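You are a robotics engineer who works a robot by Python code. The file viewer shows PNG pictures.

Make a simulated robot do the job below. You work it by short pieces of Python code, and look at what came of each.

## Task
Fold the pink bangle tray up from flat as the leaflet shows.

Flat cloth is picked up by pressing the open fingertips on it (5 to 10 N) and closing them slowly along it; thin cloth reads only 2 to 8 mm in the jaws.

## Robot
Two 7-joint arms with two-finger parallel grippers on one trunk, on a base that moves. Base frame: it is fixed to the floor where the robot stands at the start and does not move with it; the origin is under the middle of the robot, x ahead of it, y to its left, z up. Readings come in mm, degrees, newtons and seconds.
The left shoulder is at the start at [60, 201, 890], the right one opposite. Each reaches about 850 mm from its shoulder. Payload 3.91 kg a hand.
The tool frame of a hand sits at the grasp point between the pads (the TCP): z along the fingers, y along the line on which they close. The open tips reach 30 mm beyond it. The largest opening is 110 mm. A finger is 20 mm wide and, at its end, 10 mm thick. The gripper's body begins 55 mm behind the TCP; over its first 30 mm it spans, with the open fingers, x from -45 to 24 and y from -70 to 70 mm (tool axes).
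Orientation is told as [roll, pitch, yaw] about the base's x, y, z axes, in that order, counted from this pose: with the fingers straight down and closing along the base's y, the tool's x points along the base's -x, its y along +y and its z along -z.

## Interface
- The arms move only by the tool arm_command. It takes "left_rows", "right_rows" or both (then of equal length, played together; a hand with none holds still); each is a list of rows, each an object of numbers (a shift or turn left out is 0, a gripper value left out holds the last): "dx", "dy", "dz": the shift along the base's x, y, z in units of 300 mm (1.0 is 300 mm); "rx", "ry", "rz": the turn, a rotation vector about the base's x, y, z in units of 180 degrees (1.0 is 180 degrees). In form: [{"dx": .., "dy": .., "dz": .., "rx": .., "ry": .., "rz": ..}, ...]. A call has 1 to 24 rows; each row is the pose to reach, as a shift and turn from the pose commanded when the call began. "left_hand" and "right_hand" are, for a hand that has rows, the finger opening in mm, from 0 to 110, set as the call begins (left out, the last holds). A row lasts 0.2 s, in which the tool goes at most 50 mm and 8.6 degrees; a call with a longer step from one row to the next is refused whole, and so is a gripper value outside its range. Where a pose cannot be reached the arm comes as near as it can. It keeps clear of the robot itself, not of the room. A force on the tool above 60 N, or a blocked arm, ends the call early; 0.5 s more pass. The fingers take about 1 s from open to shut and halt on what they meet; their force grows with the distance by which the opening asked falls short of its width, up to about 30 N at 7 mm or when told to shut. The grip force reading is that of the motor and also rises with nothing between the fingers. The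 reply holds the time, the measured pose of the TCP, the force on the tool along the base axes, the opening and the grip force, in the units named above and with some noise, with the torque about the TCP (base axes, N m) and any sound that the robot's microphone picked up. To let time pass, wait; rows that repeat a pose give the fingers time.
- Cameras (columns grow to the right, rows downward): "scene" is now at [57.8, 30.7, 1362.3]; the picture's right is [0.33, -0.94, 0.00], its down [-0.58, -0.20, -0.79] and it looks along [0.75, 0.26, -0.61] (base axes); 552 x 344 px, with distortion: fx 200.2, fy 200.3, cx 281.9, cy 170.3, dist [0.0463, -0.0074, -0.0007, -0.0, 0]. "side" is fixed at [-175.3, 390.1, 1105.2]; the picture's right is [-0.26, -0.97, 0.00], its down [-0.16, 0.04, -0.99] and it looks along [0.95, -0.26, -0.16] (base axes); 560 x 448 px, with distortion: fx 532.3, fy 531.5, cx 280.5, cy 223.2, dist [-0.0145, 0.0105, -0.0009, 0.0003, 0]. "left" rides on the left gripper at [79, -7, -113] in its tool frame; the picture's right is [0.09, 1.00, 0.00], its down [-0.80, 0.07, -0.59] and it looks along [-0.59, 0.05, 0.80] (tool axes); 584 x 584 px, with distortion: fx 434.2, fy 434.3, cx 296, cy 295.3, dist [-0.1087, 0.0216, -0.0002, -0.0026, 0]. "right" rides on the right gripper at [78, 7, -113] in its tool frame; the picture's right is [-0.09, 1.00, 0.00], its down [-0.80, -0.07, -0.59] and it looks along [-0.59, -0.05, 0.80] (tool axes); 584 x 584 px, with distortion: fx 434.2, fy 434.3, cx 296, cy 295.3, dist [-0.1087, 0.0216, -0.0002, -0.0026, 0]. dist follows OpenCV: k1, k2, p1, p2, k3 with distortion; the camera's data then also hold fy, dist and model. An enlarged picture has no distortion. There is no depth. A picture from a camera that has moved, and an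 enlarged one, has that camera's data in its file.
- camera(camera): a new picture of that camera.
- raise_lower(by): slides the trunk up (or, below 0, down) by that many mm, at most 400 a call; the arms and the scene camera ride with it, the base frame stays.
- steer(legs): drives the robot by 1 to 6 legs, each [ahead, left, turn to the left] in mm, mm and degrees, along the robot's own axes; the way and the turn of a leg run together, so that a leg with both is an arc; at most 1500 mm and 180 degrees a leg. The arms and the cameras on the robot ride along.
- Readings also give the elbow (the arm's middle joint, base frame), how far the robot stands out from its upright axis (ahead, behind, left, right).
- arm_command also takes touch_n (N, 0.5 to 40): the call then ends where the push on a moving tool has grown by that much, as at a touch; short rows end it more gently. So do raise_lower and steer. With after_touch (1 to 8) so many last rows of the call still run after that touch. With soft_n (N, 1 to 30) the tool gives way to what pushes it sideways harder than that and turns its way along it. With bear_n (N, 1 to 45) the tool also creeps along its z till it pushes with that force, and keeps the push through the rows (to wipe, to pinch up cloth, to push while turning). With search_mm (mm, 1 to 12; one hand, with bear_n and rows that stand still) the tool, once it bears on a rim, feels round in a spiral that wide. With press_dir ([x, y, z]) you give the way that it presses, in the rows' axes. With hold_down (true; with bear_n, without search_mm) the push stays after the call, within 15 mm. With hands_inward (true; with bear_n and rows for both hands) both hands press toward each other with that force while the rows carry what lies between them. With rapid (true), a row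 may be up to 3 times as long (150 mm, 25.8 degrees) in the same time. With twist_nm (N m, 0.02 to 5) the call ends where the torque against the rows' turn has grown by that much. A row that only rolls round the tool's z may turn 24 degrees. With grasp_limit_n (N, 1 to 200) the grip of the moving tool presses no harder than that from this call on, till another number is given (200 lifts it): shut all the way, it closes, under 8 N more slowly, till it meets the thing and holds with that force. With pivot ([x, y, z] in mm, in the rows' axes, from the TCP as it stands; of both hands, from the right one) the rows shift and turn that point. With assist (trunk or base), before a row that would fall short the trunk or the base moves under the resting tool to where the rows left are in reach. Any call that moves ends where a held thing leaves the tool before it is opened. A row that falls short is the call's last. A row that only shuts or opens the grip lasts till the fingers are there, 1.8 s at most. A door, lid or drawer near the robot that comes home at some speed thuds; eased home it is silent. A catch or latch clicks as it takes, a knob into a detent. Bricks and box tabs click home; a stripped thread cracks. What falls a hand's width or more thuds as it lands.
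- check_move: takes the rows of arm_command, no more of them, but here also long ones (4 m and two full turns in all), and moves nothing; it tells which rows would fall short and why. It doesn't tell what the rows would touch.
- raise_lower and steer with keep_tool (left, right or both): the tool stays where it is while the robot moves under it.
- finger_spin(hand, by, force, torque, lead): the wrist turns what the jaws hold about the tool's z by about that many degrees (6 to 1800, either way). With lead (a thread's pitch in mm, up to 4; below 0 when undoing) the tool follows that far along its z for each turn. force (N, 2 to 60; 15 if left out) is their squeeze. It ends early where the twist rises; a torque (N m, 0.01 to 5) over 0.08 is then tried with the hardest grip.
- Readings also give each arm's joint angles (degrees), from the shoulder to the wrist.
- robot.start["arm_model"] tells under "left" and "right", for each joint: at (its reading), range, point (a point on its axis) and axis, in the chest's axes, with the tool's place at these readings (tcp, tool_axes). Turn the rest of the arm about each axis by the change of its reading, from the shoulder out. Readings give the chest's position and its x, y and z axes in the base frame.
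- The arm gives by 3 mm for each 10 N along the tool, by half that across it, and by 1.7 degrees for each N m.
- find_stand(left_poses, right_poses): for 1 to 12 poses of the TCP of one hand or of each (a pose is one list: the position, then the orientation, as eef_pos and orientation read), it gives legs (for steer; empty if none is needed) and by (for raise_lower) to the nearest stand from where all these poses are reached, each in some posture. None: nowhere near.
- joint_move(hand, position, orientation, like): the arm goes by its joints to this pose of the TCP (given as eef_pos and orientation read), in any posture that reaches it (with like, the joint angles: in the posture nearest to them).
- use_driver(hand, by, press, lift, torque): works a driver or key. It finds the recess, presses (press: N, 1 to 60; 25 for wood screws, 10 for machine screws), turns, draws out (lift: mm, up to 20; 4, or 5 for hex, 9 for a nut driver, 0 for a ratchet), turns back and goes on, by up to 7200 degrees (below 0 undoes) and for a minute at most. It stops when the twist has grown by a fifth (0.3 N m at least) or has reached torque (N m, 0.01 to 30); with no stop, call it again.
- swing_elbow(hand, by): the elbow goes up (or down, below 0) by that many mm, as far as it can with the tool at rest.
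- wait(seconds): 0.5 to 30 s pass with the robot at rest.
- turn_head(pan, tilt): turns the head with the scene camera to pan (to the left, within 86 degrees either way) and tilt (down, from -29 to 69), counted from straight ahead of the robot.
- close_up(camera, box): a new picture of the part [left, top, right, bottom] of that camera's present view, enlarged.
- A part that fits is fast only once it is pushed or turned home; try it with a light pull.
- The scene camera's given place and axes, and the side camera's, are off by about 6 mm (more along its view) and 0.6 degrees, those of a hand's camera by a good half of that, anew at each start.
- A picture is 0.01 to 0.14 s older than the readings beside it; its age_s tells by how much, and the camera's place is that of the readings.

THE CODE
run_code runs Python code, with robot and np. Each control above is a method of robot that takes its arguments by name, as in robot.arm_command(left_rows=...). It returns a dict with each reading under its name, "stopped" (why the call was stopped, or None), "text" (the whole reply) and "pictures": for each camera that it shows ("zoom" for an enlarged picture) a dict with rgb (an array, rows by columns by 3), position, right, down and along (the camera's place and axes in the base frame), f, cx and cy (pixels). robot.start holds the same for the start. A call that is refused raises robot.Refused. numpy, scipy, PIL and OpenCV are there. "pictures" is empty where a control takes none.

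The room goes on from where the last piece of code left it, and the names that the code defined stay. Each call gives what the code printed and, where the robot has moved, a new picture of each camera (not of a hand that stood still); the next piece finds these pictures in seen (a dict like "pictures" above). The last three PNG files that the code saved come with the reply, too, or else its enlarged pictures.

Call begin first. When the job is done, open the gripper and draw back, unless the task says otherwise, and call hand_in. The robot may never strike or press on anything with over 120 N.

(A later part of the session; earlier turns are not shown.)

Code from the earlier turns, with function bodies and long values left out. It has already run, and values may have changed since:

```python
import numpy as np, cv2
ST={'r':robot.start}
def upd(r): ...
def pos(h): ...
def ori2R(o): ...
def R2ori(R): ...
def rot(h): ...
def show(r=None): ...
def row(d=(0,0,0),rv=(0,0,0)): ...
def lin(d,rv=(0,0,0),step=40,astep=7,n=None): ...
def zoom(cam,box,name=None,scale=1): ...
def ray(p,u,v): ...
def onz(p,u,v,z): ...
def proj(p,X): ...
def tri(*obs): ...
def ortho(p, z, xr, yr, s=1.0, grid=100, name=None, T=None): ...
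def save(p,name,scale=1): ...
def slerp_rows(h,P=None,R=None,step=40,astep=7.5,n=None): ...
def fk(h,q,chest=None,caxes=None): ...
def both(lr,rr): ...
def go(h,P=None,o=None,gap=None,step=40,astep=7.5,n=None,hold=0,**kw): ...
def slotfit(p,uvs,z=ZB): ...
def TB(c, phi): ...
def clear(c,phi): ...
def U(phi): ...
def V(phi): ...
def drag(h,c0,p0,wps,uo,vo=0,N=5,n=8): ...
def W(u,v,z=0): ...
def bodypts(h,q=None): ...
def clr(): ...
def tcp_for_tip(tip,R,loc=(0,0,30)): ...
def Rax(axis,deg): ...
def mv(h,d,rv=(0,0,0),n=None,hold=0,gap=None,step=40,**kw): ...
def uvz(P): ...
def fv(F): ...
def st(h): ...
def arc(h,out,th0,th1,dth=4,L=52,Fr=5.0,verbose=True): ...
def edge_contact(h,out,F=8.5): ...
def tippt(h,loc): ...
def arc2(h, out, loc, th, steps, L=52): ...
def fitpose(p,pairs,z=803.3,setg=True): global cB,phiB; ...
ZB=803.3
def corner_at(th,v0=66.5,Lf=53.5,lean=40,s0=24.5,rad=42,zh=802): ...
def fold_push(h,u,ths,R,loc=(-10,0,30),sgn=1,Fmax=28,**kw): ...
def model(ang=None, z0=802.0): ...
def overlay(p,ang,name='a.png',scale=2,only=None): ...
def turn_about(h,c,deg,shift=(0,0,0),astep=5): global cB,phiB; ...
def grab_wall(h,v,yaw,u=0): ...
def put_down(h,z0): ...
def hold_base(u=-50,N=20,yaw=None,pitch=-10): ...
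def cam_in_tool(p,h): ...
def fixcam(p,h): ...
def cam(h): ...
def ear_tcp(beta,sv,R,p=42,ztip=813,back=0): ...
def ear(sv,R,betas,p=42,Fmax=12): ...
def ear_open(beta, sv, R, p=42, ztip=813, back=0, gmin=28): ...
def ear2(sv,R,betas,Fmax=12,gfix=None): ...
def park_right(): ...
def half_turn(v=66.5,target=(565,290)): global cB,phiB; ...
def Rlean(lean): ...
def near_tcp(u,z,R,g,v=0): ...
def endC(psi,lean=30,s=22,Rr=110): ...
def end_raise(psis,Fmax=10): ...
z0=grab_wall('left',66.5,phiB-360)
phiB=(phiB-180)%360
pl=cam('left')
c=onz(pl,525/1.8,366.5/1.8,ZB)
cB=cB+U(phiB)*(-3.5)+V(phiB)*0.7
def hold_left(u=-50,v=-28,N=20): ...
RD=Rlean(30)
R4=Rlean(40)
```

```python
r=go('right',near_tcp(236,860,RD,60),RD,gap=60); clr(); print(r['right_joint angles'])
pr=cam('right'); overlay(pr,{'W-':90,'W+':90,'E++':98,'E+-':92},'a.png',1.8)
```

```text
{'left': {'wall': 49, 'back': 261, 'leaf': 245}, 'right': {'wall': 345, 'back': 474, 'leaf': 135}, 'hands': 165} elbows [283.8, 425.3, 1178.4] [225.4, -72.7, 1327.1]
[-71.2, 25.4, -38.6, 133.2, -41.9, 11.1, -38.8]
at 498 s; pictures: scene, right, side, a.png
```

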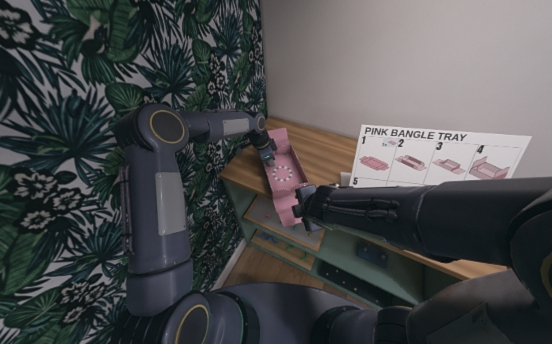

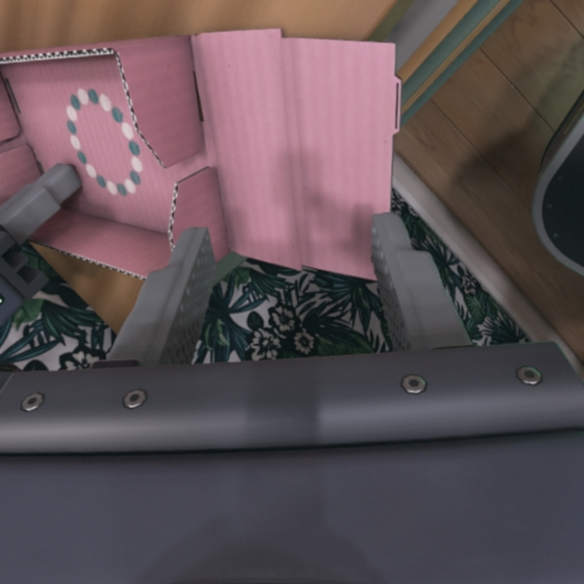

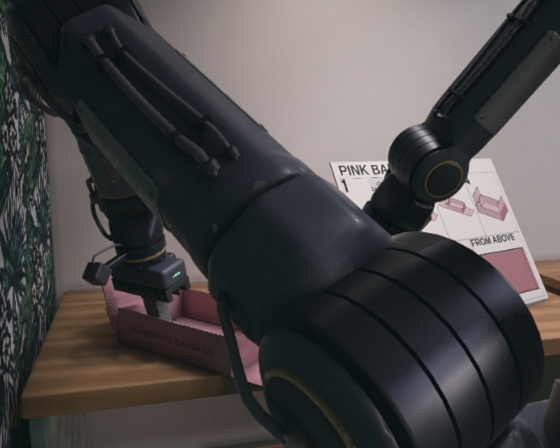

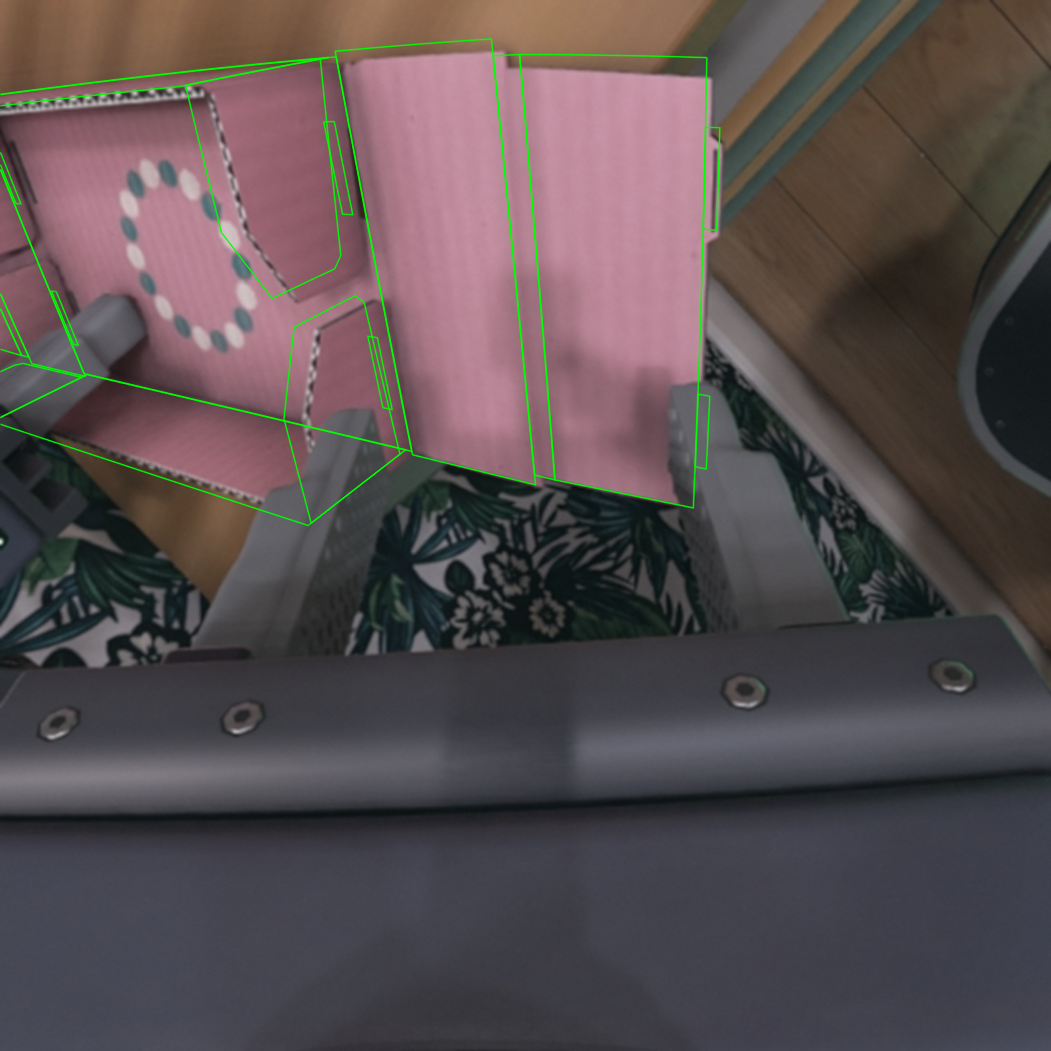

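```python
cB=cB+4*U(phiB)-2*V(phiB)
r=go('right',near_tcp(234,782,RD,60),RD,step=15); clr(); print(r['right_joint angles'])
end_raise([0,8,16,24,33,42,52,60,70,80,90,96,101]); clr()
pr=cam('right'); overlay(pr,{'W-':90,'W+':90,'E++':92,'E+-':92,'D+':90,'S+':12,'I+':12},'a.png',1.6)
```

```text
{'left': {'wall': 48, 'back': 261, 'leaf': 245}, 'right': {'wall': 351, 'back': 475, 'leaf': 103}, 'hands': 155} elbows [283.8, 425.3, 1178.4] [203.9, 55.7, 1284.0]
[-73.1, 48.9, -47.1, 137.1, -38.2, -15.4, -35.2]
psi 0 C [208.6   1.1 781.9] F [ 0.  -0.7  0.2]
psi 8 C [207.3   0.7 796.9] F [ 1.9  0.7 -0.6]
psi 16 C [203.9  -1.  811.6] F [ 1.5  0.  -0.6]
psi 24 C [198.2  -0.2 827. ] F [ 1.9 -0.5 -0.6]
psi 33 C [190.6  -0.5 840. ] F [ 2.   0.7 -0.8]
psi 42 C [177.7   2.5 856.8] F [ 1.8 -0.1 -1.2]
psi 52 C [165.4  -1.4 868.3] F [ 1.3  0.9 -0.7]
psi 60 C [156.9   0.3 874.9] F [ 1.7 -0.5  0. ]
psi 70 C [142.8  -0.6 883.5] F [ 0.7 -1.  -0.3]
psi 80 C [127.4  -0.4 886.5] F [ 0.1  0.1 -0.5]
psi 90 C [113.    1.1 887.8] F [1.  0.4 0. ]
psi 96 C [104.   -0.2 889.7] F [ 1.3  0.4 -0.2]
psi 101 C [ 96.6  -0.6 888.5] F [ 2.3 -0.7  2.5]
{'left': {'wall': 49, 'back': 261, 'leaf': 246}, 'right': {'wall': 255, 'back': 373, 'leaf': 84}, 'hands': 62} elbows [283.8, 425.3, 1178.4] [313.2, -43.6, 1297.4]
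at 514 s; pictures: scene, right, side, a.png
```

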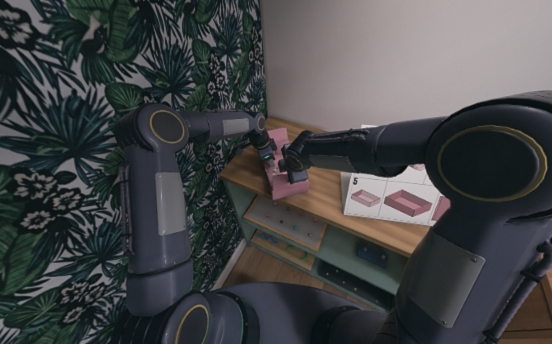

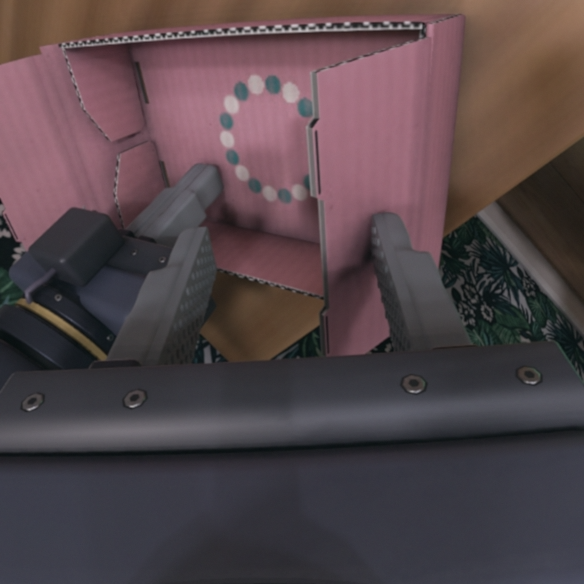

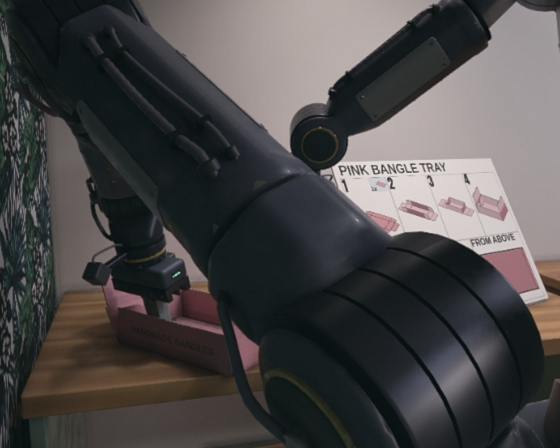

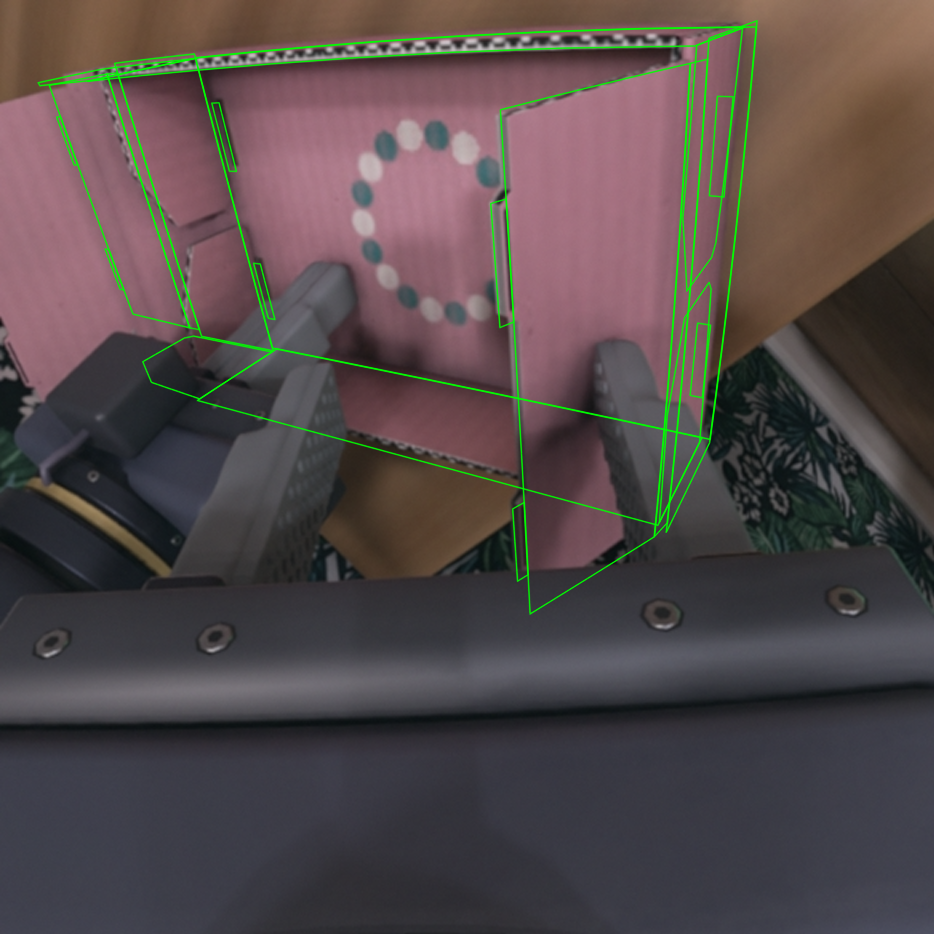

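```python
H1=np.array([107.5,856.])
def flapP(sig,S=None,r=28):
    S=np.radians(min(90,sig*0.58) if S is None else S); s=np.radians(sig)
    H2=H1+8*np.array([-np.sin(S),np.cos(S)]); e=np.array([-np.sin(s),np.cos(s)]); n=np.array([np.cos(s),np.sin(s)])
    return H2+r*e+1.4*n,e,n
def prebend(sigs,lean=30,g=60,r=30,v=0):
    l=np.radians(lean); y=np.array([np.cos(l),-np.sin(l)]); z=np.array([-np.sin(l),-np.cos(l)])
    Q=np.array([0*y,7*y,9.3*y-1.2*z,10*y-3.5*z])
    for sg in sigs:
        P,e,n=flapP(sg,r=r); k=np.argmin(Q@n); C=P-Q[k]
        rr=go('right',near_tcp(C[0],C[1],Rlean(lean),g,v),Rlean(lean),step=5,hold=2); F=fv(rr['right_ft_force'])
        print('sig',sg,'C',uvz(tippt('right',(0,g/2,30))),'F',F)
        if np.linalg.norm(F)>12 or rr['stopped']: print('halt'); break
prebend([36,48,60,72,84,94]); clr()
pr=cam('right'); overlay(pr,{'W-':90,'W+':90,'D+':90,'S+':55,'I+':39},'a.png',1.6,only=['D+','S+','I+','W+'])
save(zoom('right',[290,0,490,200]),'b.png',1.5)
```

```text
sig 36 C [ 88.   -0.3 889.9] F [ 3.2 -0.3 -0.2]
sig 48 C [ 82.6   0.9 884.2] F [1.5 2.1 3. ]
sig 60 C [ 76.6  -0.2 877.8] F [0.7 2.3 2.9]
sig 72 C [ 71.   -0.2 875.9] F [4.1 1.  0.9]
sig 84 C [ 63.2   0.  870.4] F [ 4.  -0.8  2.4]
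sig 94 C [ 63.1  -1.  864.2] F [ 1.1 -0.2  1.9]
{'left': {'wall': 49, 'back': 261, 'leaf': 246}, 'right': {'wall': 233, 'back': 349, 'leaf': 85}, 'hands': 31} elbows [283.8, 425.3, 1178.4] [331.3, -8.9, 1281.2]
at 520 s; pictures: scene, right, side, a.png, b.png
```

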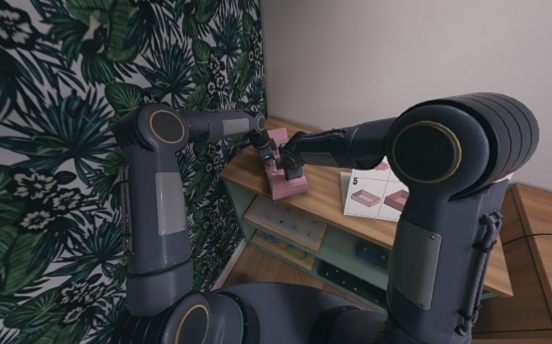

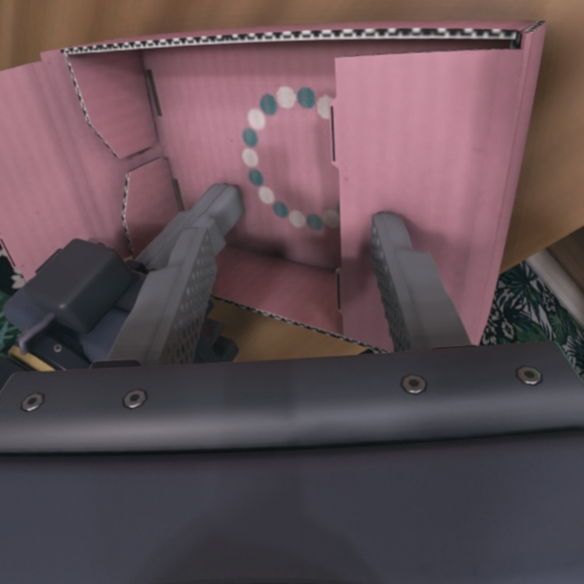

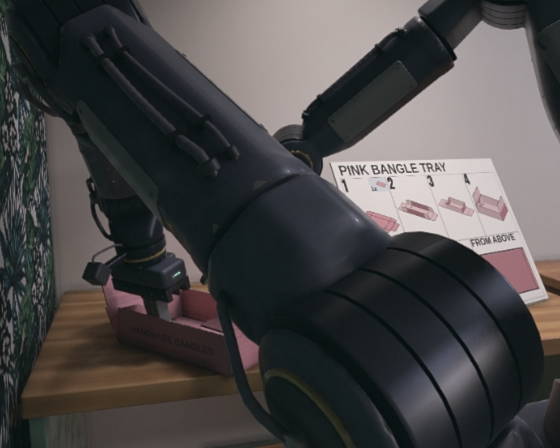

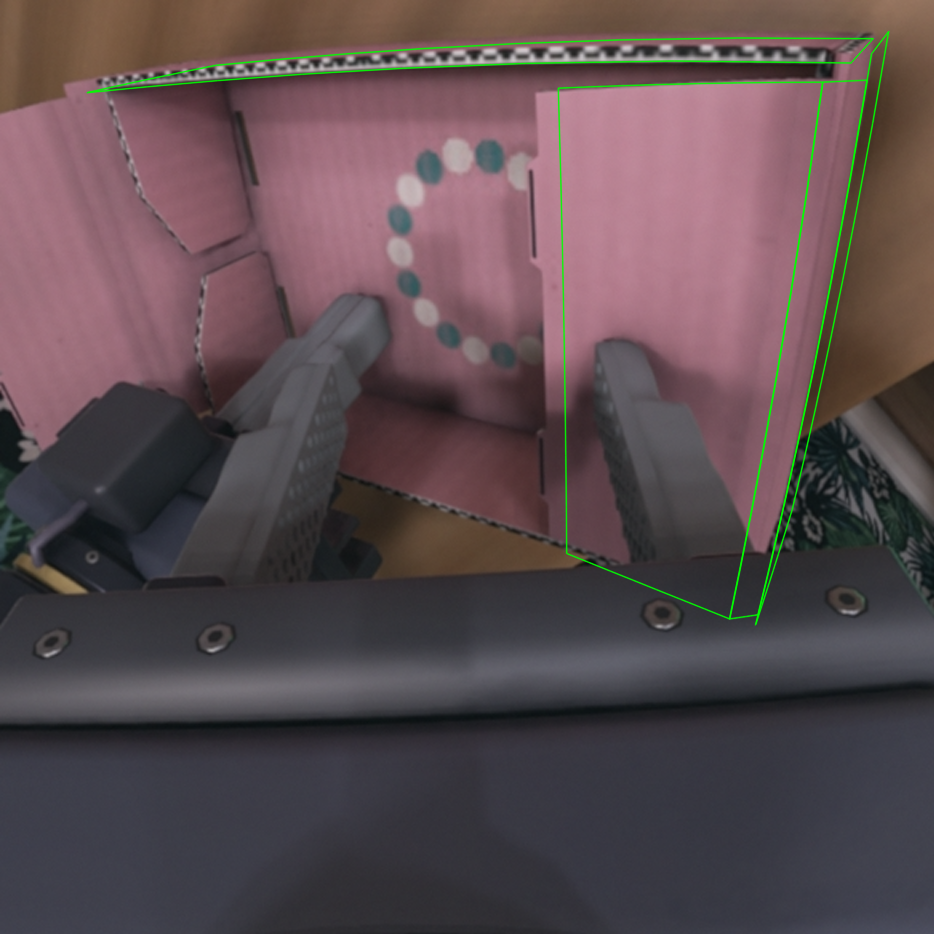

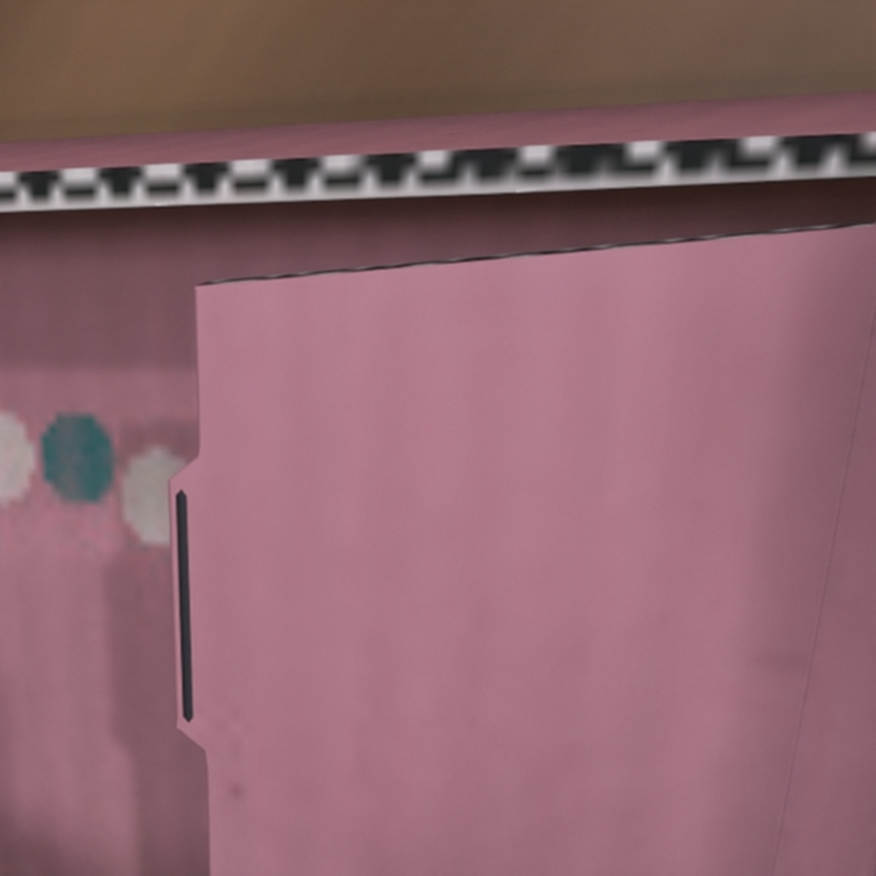

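```python
r=upd(robot.wait(seconds=1.5))
r=go('right',near_tcp(72,890,RD,60),RD,step=6)
r=go('right',near_tcp(100,915,RD,60),RD,step=10)
r=go('right',near_tcp(170,925,RD,60),RD,step=15,hold=3); clr()
pr=cam('right'); overlay(pr,{'W-':90,'W+':90,'D+':68,'S+':35,'I+':20},'a.png',1.6,only=['D+','S+','I+','W+'])
sc=zoom('scene',[250,140,330,215]); save(sc,'b.png',2)
```

```text
{'left': {'wall': 49, 'back': 261, 'leaf': 246}, 'right': {'wall': 306, 'back': 429, 'leaf': 122}, 'hands': 116} elbows [282.8, 420.3, 1180.3] [271.4, -111.3, 1318.6]
at 526 s; pictures: scene, right, side, a.png, b.png
```

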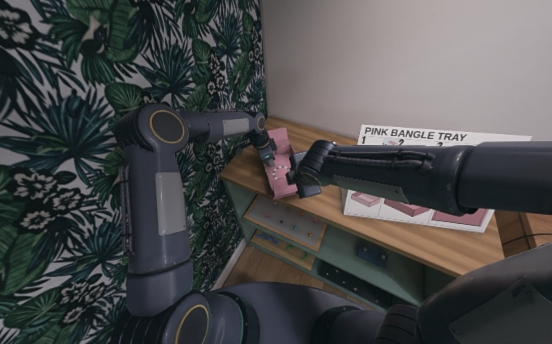

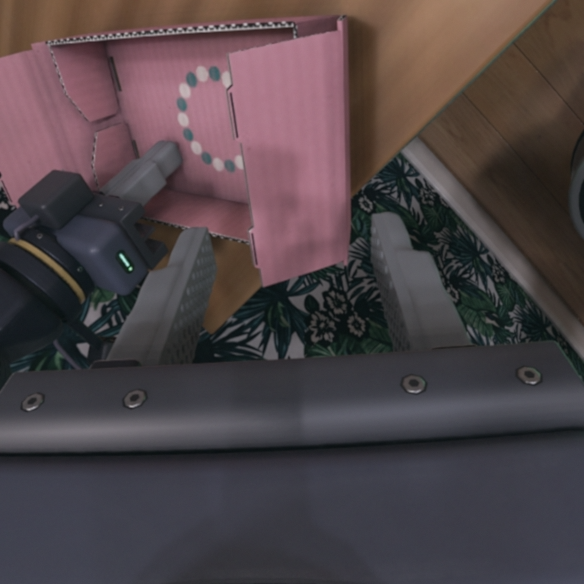

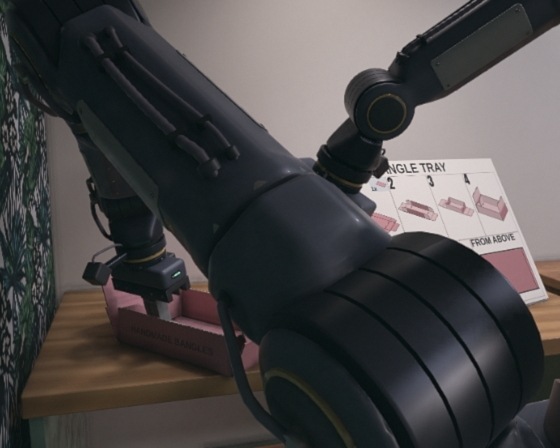

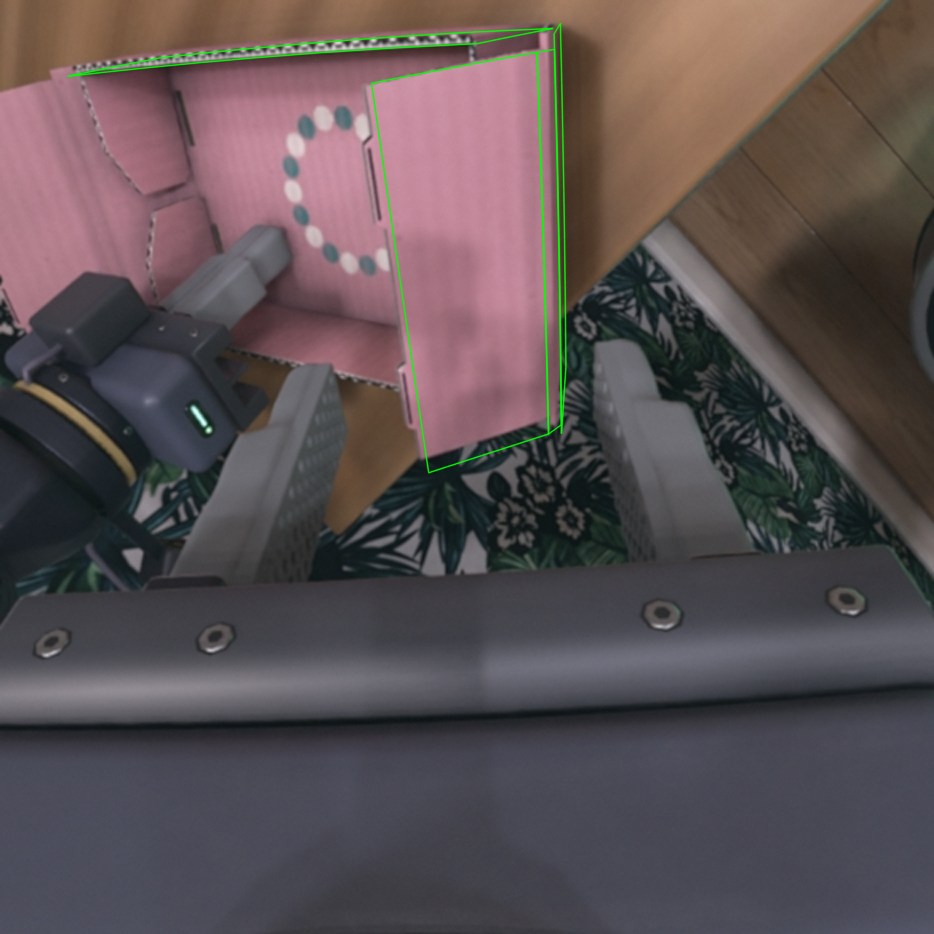

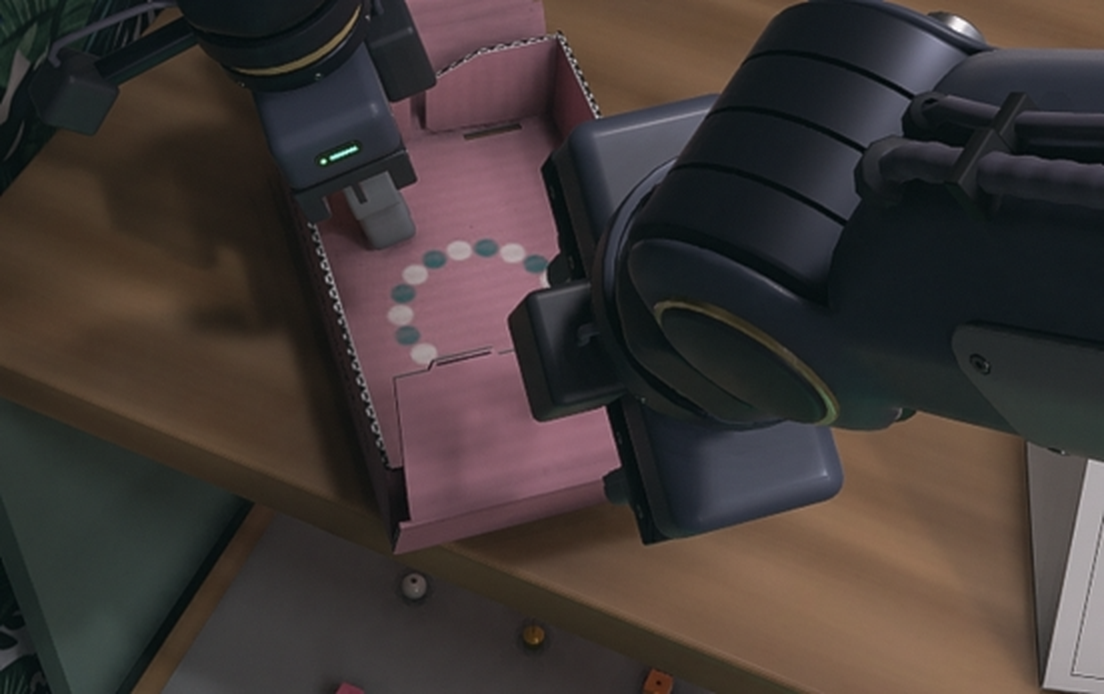

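```python
VV=6
R4=Rlean(40)
r=go('right',near_tcp(185,905,R4,50,VV),R4,gap=50,step=15); clr()
r=go('right',near_tcp(170,847,R4,50,VV),R4,step=12); clr(); st('right')
for u in (155,143,131,121,115,112,110,108.5,107,105.5,104):
    r=go('right',near_tcp(u,847,R4,50,VV),R4,step=5,hold=2); F=fv(r['right_ft_force'])
    print(u,uvz(tippt('right',(0,25,30))),F)
    if F[0]>6.5: break
clr()
pr=cam('right'); overlay(pr,{'W-':90,'W+':90,'D+':90,'S+':38,'I+':22},'a.png',1.6,only=['D+','S+','I+','W+'])
```

```text
{'left': {'wall': 49, 'back': 261, 'leaf': 245}, 'right': {'wall': 339, 'back': 458, 'leaf': 133}, 'hands': 156} elbows [282.8, 420.3, 1180.3] [224.5, -99.8, 1327.8]
{'left': {'wall': 49, 'back': 261, 'leaf': 245}, 'right': {'wall': 328, 'back': 445, 'leaf': 98}, 'hands': 129} elbows [284.0, 423.4, 1179.1] [149.4, 62.2, 1280.0]
right uvz [168.5   6.8 887. ] F(uvz) [ 0.8 -0.7 -0.2] ori [-39.8, -0.1, 131.7] gap 49.8
155 [156.    6.2 846.9] [-0.3 -0.7 -0.1]
143 [143.6   4.9 847.8] [ 0.3 -0.1  0.6]
131 [132.1   6.7 846.6] [ 0.7 -0.4  0.4]
121 [119.5   6.  845.8] [ 0.4 -0.4  0.5]
115 [114.2   5.9 847.5] [ 0.7 -0.9  0.4]
112 [112.8   5.9 848.7] [ 0.1 -1.1 -0.1]
110 [110.3   6.1 845.8] [ 0.1 -0.6 -0.9]
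108.5 [108.2   6.6 847.9] [0.4 0.9 1.7]
107 [106.7   5.6 845.1] [1.1 0.2 0.4]
105.5 [106.7   5.4 849. ] [1.6 0.1 0.5]
104 [106.7   5.2 847. ] [ 6.2 -0.2  2.7]
{'left': {'wall': 49, 'back': 261, 'leaf': 245}, 'right': {'wall': 285, 'back': 398, 'leaf': 71}, 'hands': 72} elbows [284.0, 423.4, 1179.1] [205.9, 70.7, 1277.8]
at 538 s; pictures: scene, right, side, a.png
```

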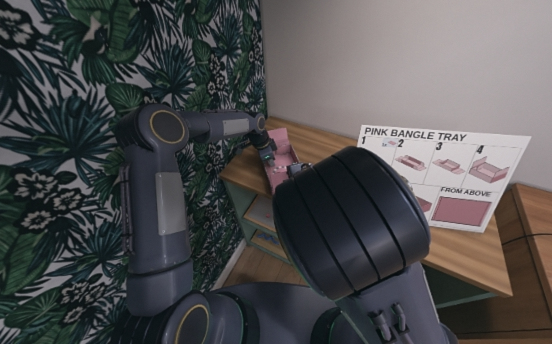

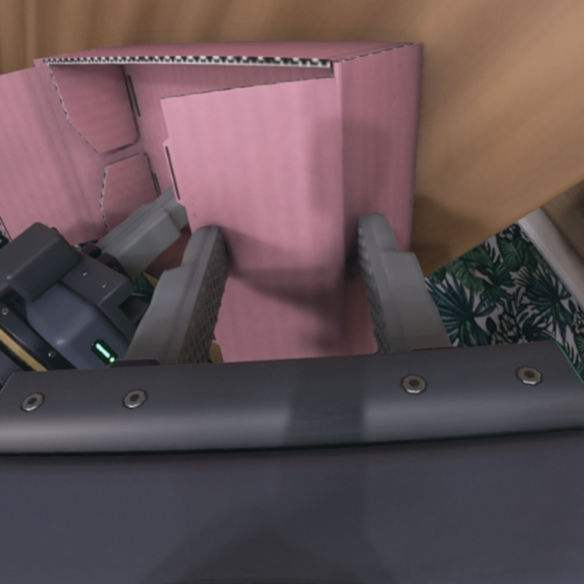

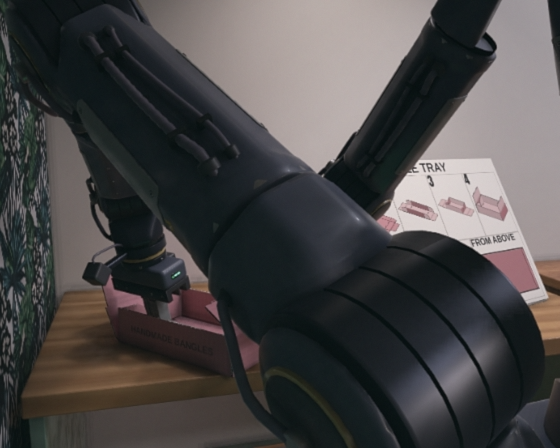

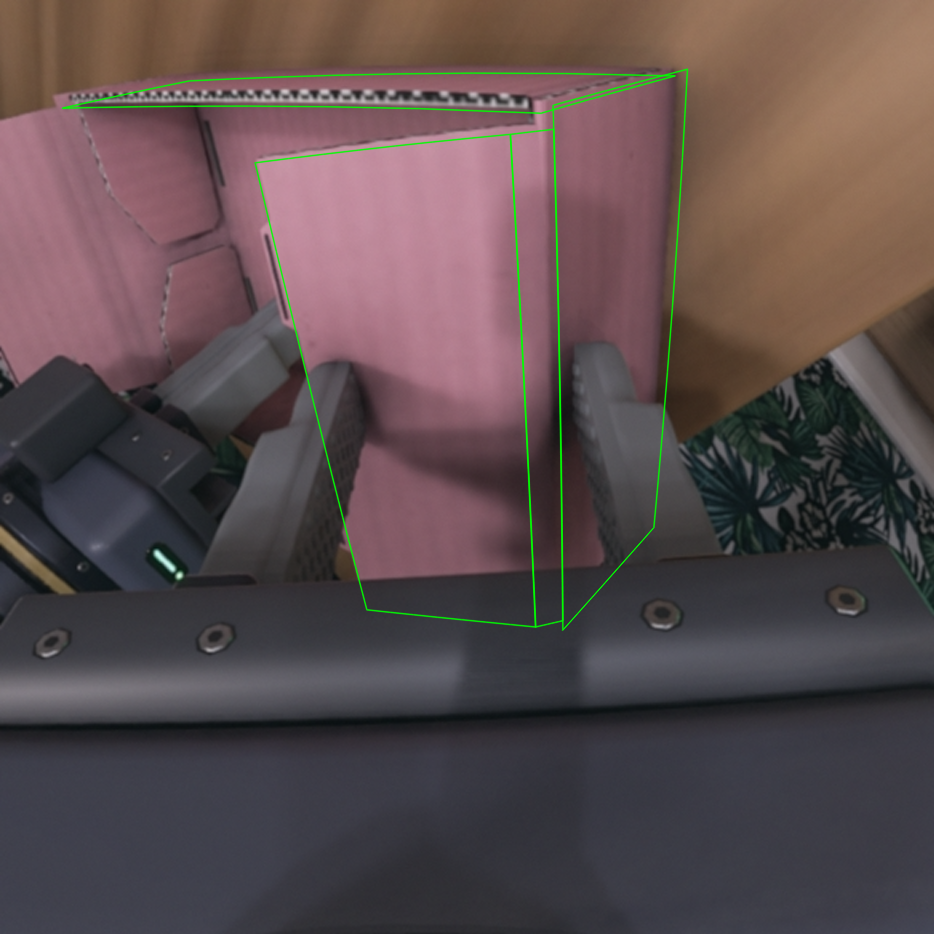

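```python
H1=np.array([106.,856.]); UW=107.4
def roll(steps,Fmax=14):
    for ga,lam,g in steps:
        l=np.radians(lam); uf=UW-g*np.cos(l)
        P0,e,n=flapP(90+ga,r=0)
        rr_=(uf-P0[0])/e[0] if ga<45 else 38
        zf=P0[1]+rr_*e[1]; zn=zf-g*np.sin(l); R=Rlean(lam)
        gg=None if abs(g-ST['r']['right_finger_gap'])<2.5 else g
        r=go('right',near_tcp(UW,zn,R,g,VV),R,step=3,astep=2.5,hold=3,gap=gg); F=fv(r['right_ft_force'])
        gm=r['right_finger_gap']
        print('gamma',ga,'r %.0f'%rr_,'near',uvz(tippt('right',(0,gm/2,30))),'far',uvz(tippt('right',(0,-gm/2,30))),'gap',gm,'gf',r['right_gripper_force'],'F',F)
        snd=[ln for ln in r['text'].split('\n') if any(w in ln for w in ('sound','heard','click','thud','crack','short'))]
        if snd: print(snd)
        if np.linalg.norm(F)>Fmax or r['stopped']: print('halt',r['stopped']); break
roll([(-20,35,50),(-10,30,50),(0,26,50),(10,22,50),(20,18,50)]); clr()
i1=overlay(cam('right'),{'W-':90,'W+':90,'D+':90,'S+':64,'I+':46},None,1.2,only=['D+','S+','I+'])
roll([(30,15,46),(40,12,42)]); clr()
i2=overlay(cam('right'),{'W-':90,'W+':90,'D+':90,'S+':75,'I+':55},None,1.2,only=['D+','S+','I+'])
save(np.hstack([i1,i2]),'a.png'); st('left')
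```

```text
gamma -20 r 37 near [106.7   7.5 846.9] far [ 65.    7.6 875.8] gap 50.7 gf 2.0 F [ 5.2 -1.4  0. ]
gamma -10 r 37 near [106.2   6.6 845.1] far [ 62.8   6.6 870.4] gap 50.2 gf 1.5 F [3.6 1.3 3.2]
gamma 0 r 37 near [105.6   5.6 840.6] far [ 60.5   5.6 862.8] gap 50.2 gf 0.7 F [2.  0.2 2.7]
gamma 10 r 39 near [108.3   6.3 835. ] far [ 61.6   6.5 853.8] gap 50.3 gf 1.0 F [-0.2 -0.6  1.7]
gamma 20 r 41 near [106.4   5.8 830.3] far [ 58.9   5.6 845.5] gap 49.8 gf 0.1 F [ 0.9 -0.   1.8]
{'left': {'wall': 48, 'back': 261, 'leaf': 245}, 'right': {'wall': 252, 'back': 359, 'leaf': 72}, 'hands': 22} elbows [284.0, 423.7, 1179.3] [202.0, 132.4, 1226.3]
gamma 30 r 40 near [108.7   5.9 828.4] far [ 64.1   5.8 840.7] gap 46.2 gf 0.5 F [-1.4 -1.8  1. ]
gamma 40 r 41 near [106.9   5.5 825.3] far [ 65.2   5.4 833.9] gap 42.6 gf 2.1 F [-2.1 -0.9  1.3]
{'left': {'wall': 47, 'back': 261, 'leaf': 245}, 'right': {'wall': 244, 'back': 349, 'leaf': 76}, 'hands': 9} elbows [284.0, 423.7, 1179.3] [211.4, 142.6, 1210.8]
left uvz [-57.1 -32.8 833.1] F(uvz) [ 1.9  0.2 19.8] ori [0.2, -15.6, -48.1] gap 0.2
at 546 s; pictures: scene, right, side, a.png
```

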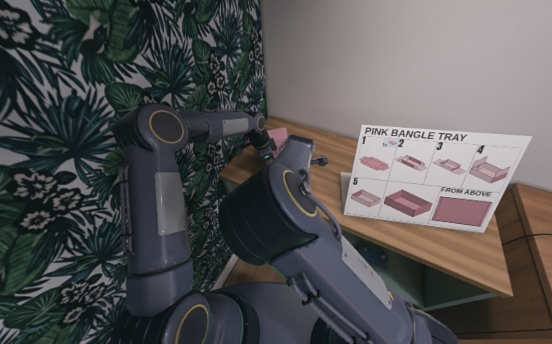

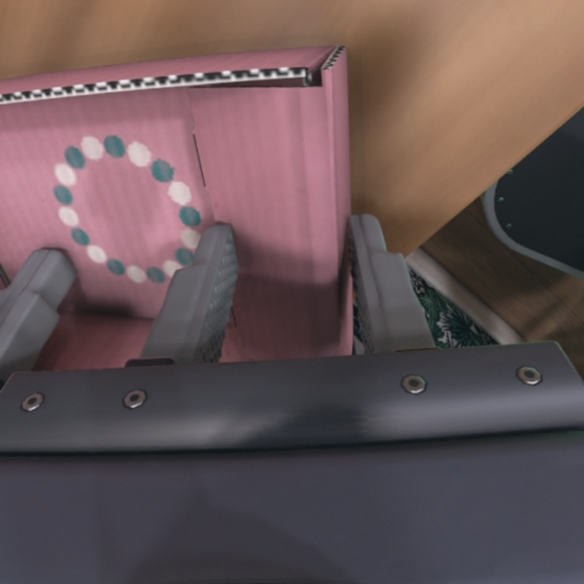

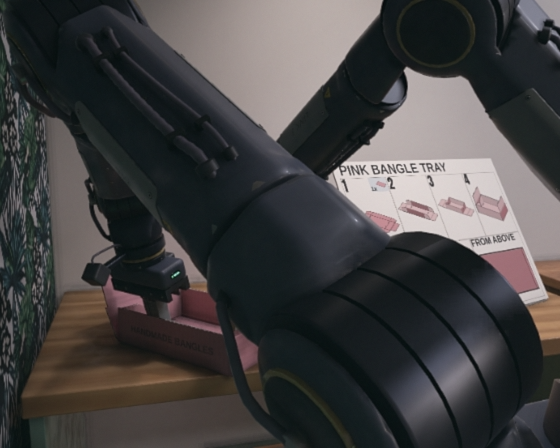

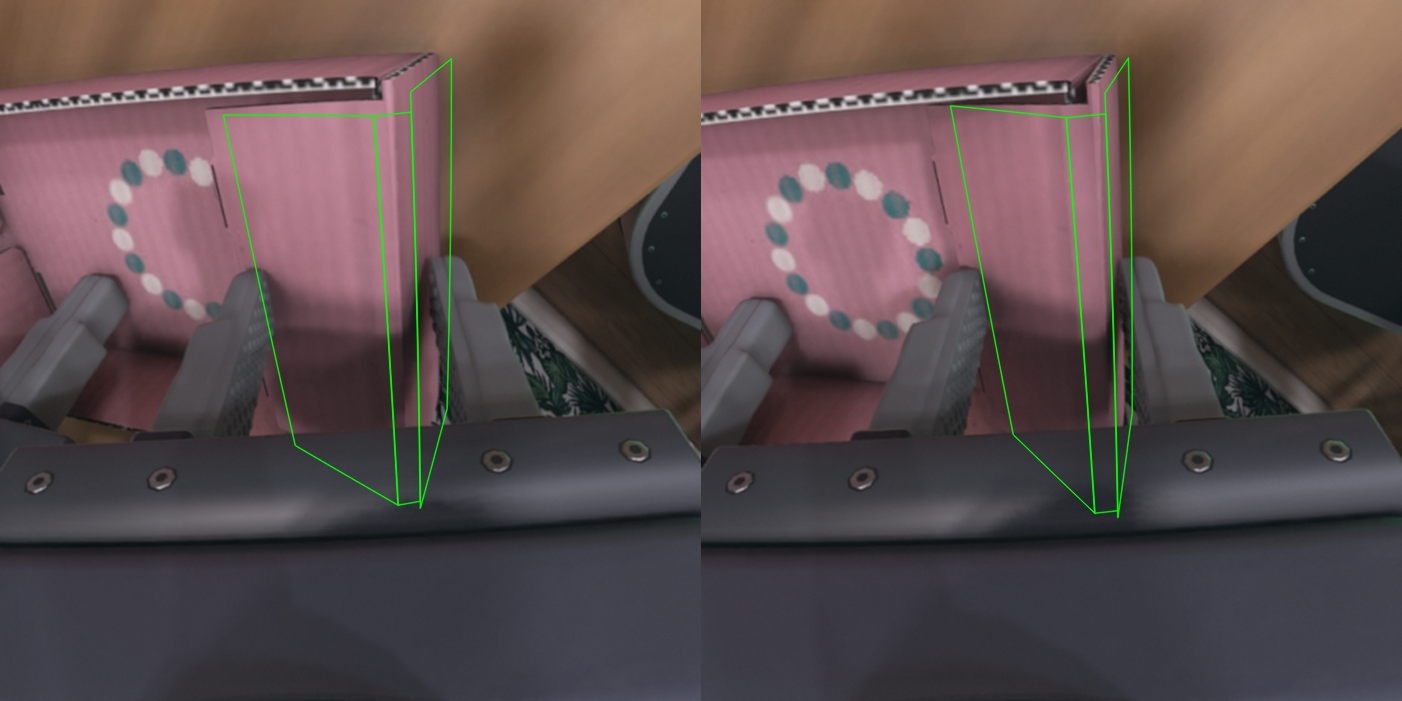

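```python
A,C=bodypts('left'),bodypts('right')
D=np.linalg.norm(A[:,None,:3]-C[None,:,:3],axis=2)-A[:,3:4]-C[None,:,3]
for k in np.argsort(D.ravel())[:4]:
    i,j=np.unravel_index(k,D.shape); print(i,j,round(D[i,j]),uvz(A[i,:3]),uvz(C[j,:3]))
print(robot.check_move(right_rows=slerp_rows('right',near_tcp(105.4,818,Rlean(0),12,VV),Rlean(0),step=5,astep=2))['text'])
save(zoom('side',[80,200,300,400]),'a.png',2)
```

```text
27 27 9 [ -4.  -45.7 919.7] [ 62.2  -4.9 953.9]
23 27 43 [-53.9 -64.6 951. ] [ 62.2  -4.9 953.9]
22 27 44 [-53.8 -67.9 962.7] [ 62.2  -4.9 953.9]
27 28 47 [ -4.  -45.7 919.7] [111.2  -4.9 943.7]
every row is in reach
at 546 s; pictures: scene, side, a.png
```

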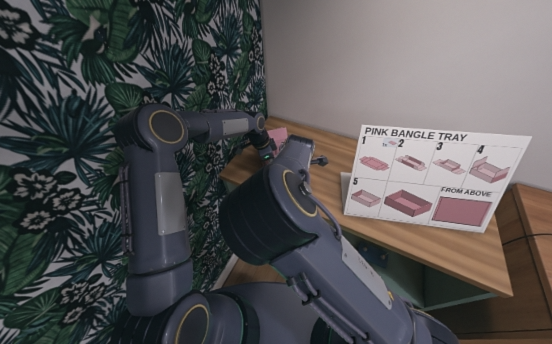

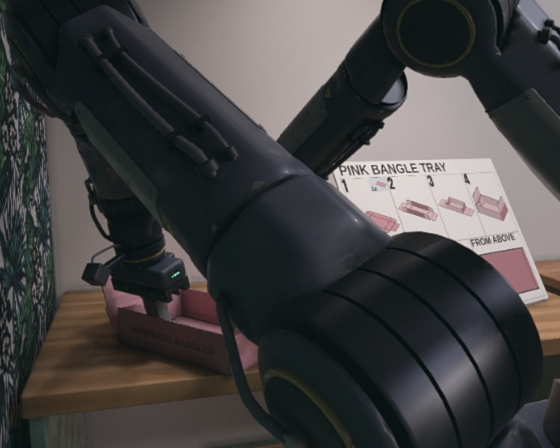

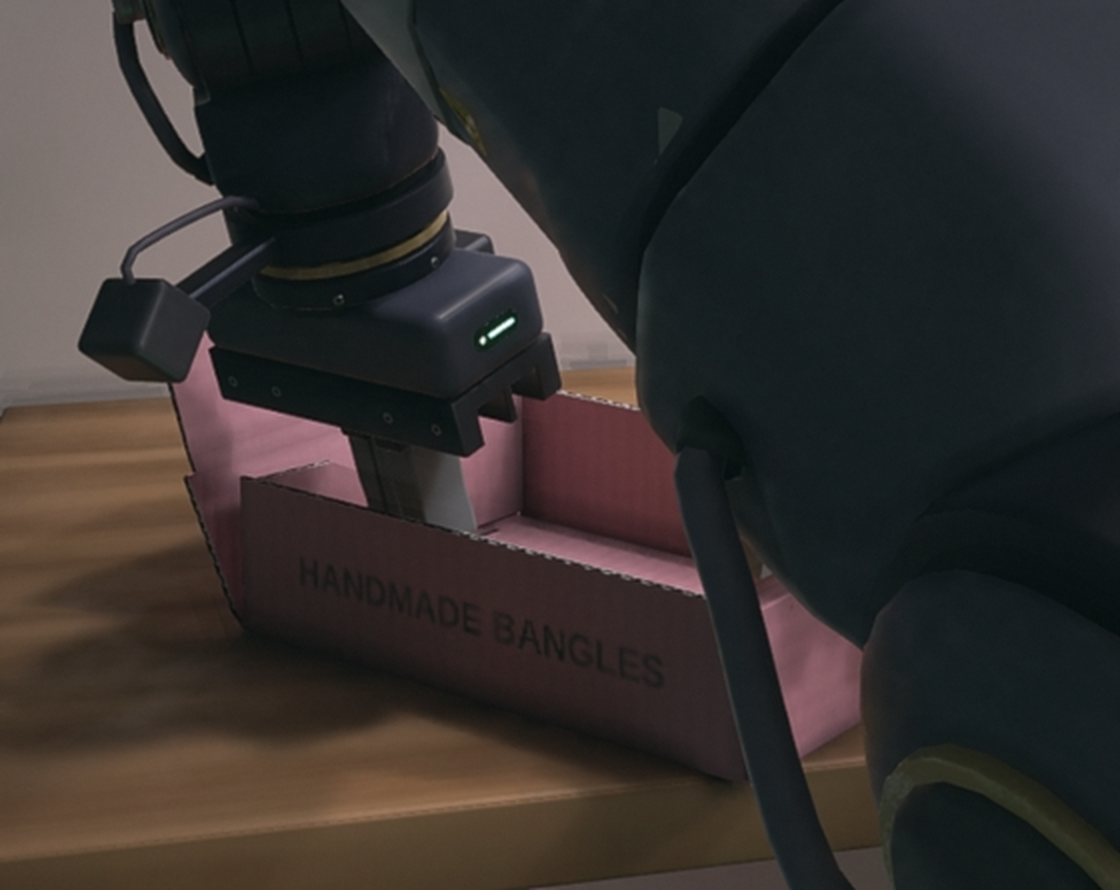

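```python
UW=105.6; H1=np.array([104.2,856.])
roll([(48,9,38),(55,7,34),(62,5,30),(68,3,26)]); clr()
i1=cam('right')['rgb']
roll([(75,2,22),(81,1,18)]); clr()
i2=cam('right')['rgb']
save(np.hstack([i1,i2]),'a.png',1.2); st('left')
```

```text
gamma 48 r 38 near [107.    6.6 824.3] far [ 69.5   6.7 830. ] gap 37.9 gf 2.6 F [ 2.2 -0.9  2.7]
STOP stopped in row 4 (right hand): the held thing left the tool; the commanded pose is now the measured one
gamma 55 r 38 near [107.4   6.1 824.1] far [ 70.1   6.2 828.6] gap 37.5 gf 0.5 F [-2.  -0.2  1.1]
halt stopped in row 4 (right hand): the held thing left the tool; the commanded pose is now the measured one
{'left': {'wall': 48, 'back': 261, 'leaf': 245}, 'right': {'wall': 239, 'back': 343, 'leaf': 80}, 'hands': 1} elbows [284.0, 423.7, 1179.3] [219.5, 147.9, 1204.7]
STOP stopped in row 5 (right hand): the held thing left the tool; the commanded pose is now the measured one
gamma 75 r 38 near [105.9   5.6 822.5] far [ 83.3   5.7 823.4] gap 22.6 gf 0.8 F [-0.5  0.5  1.5]
halt stopped in row 5 (right hand): the held thing left the tool; the commanded pose is now the measured one
{'left': {'wall': 47, 'back': 261, 'leaf': 246}, 'right': {'wall': 238, 'back': 338, 'leaf': 82}, 'hands': -3} elbows [284.0, 423.7, 1179.3] [225.7, 151.0, 1195.3]
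left uvz [-56.7 -33.4 834.7] F(uvz) [ 1.   0.7 19.8] ori [0.3, -15.5, -48.1] gap 0.2
at 550 s; pictures: scene, right, side, a.png
```

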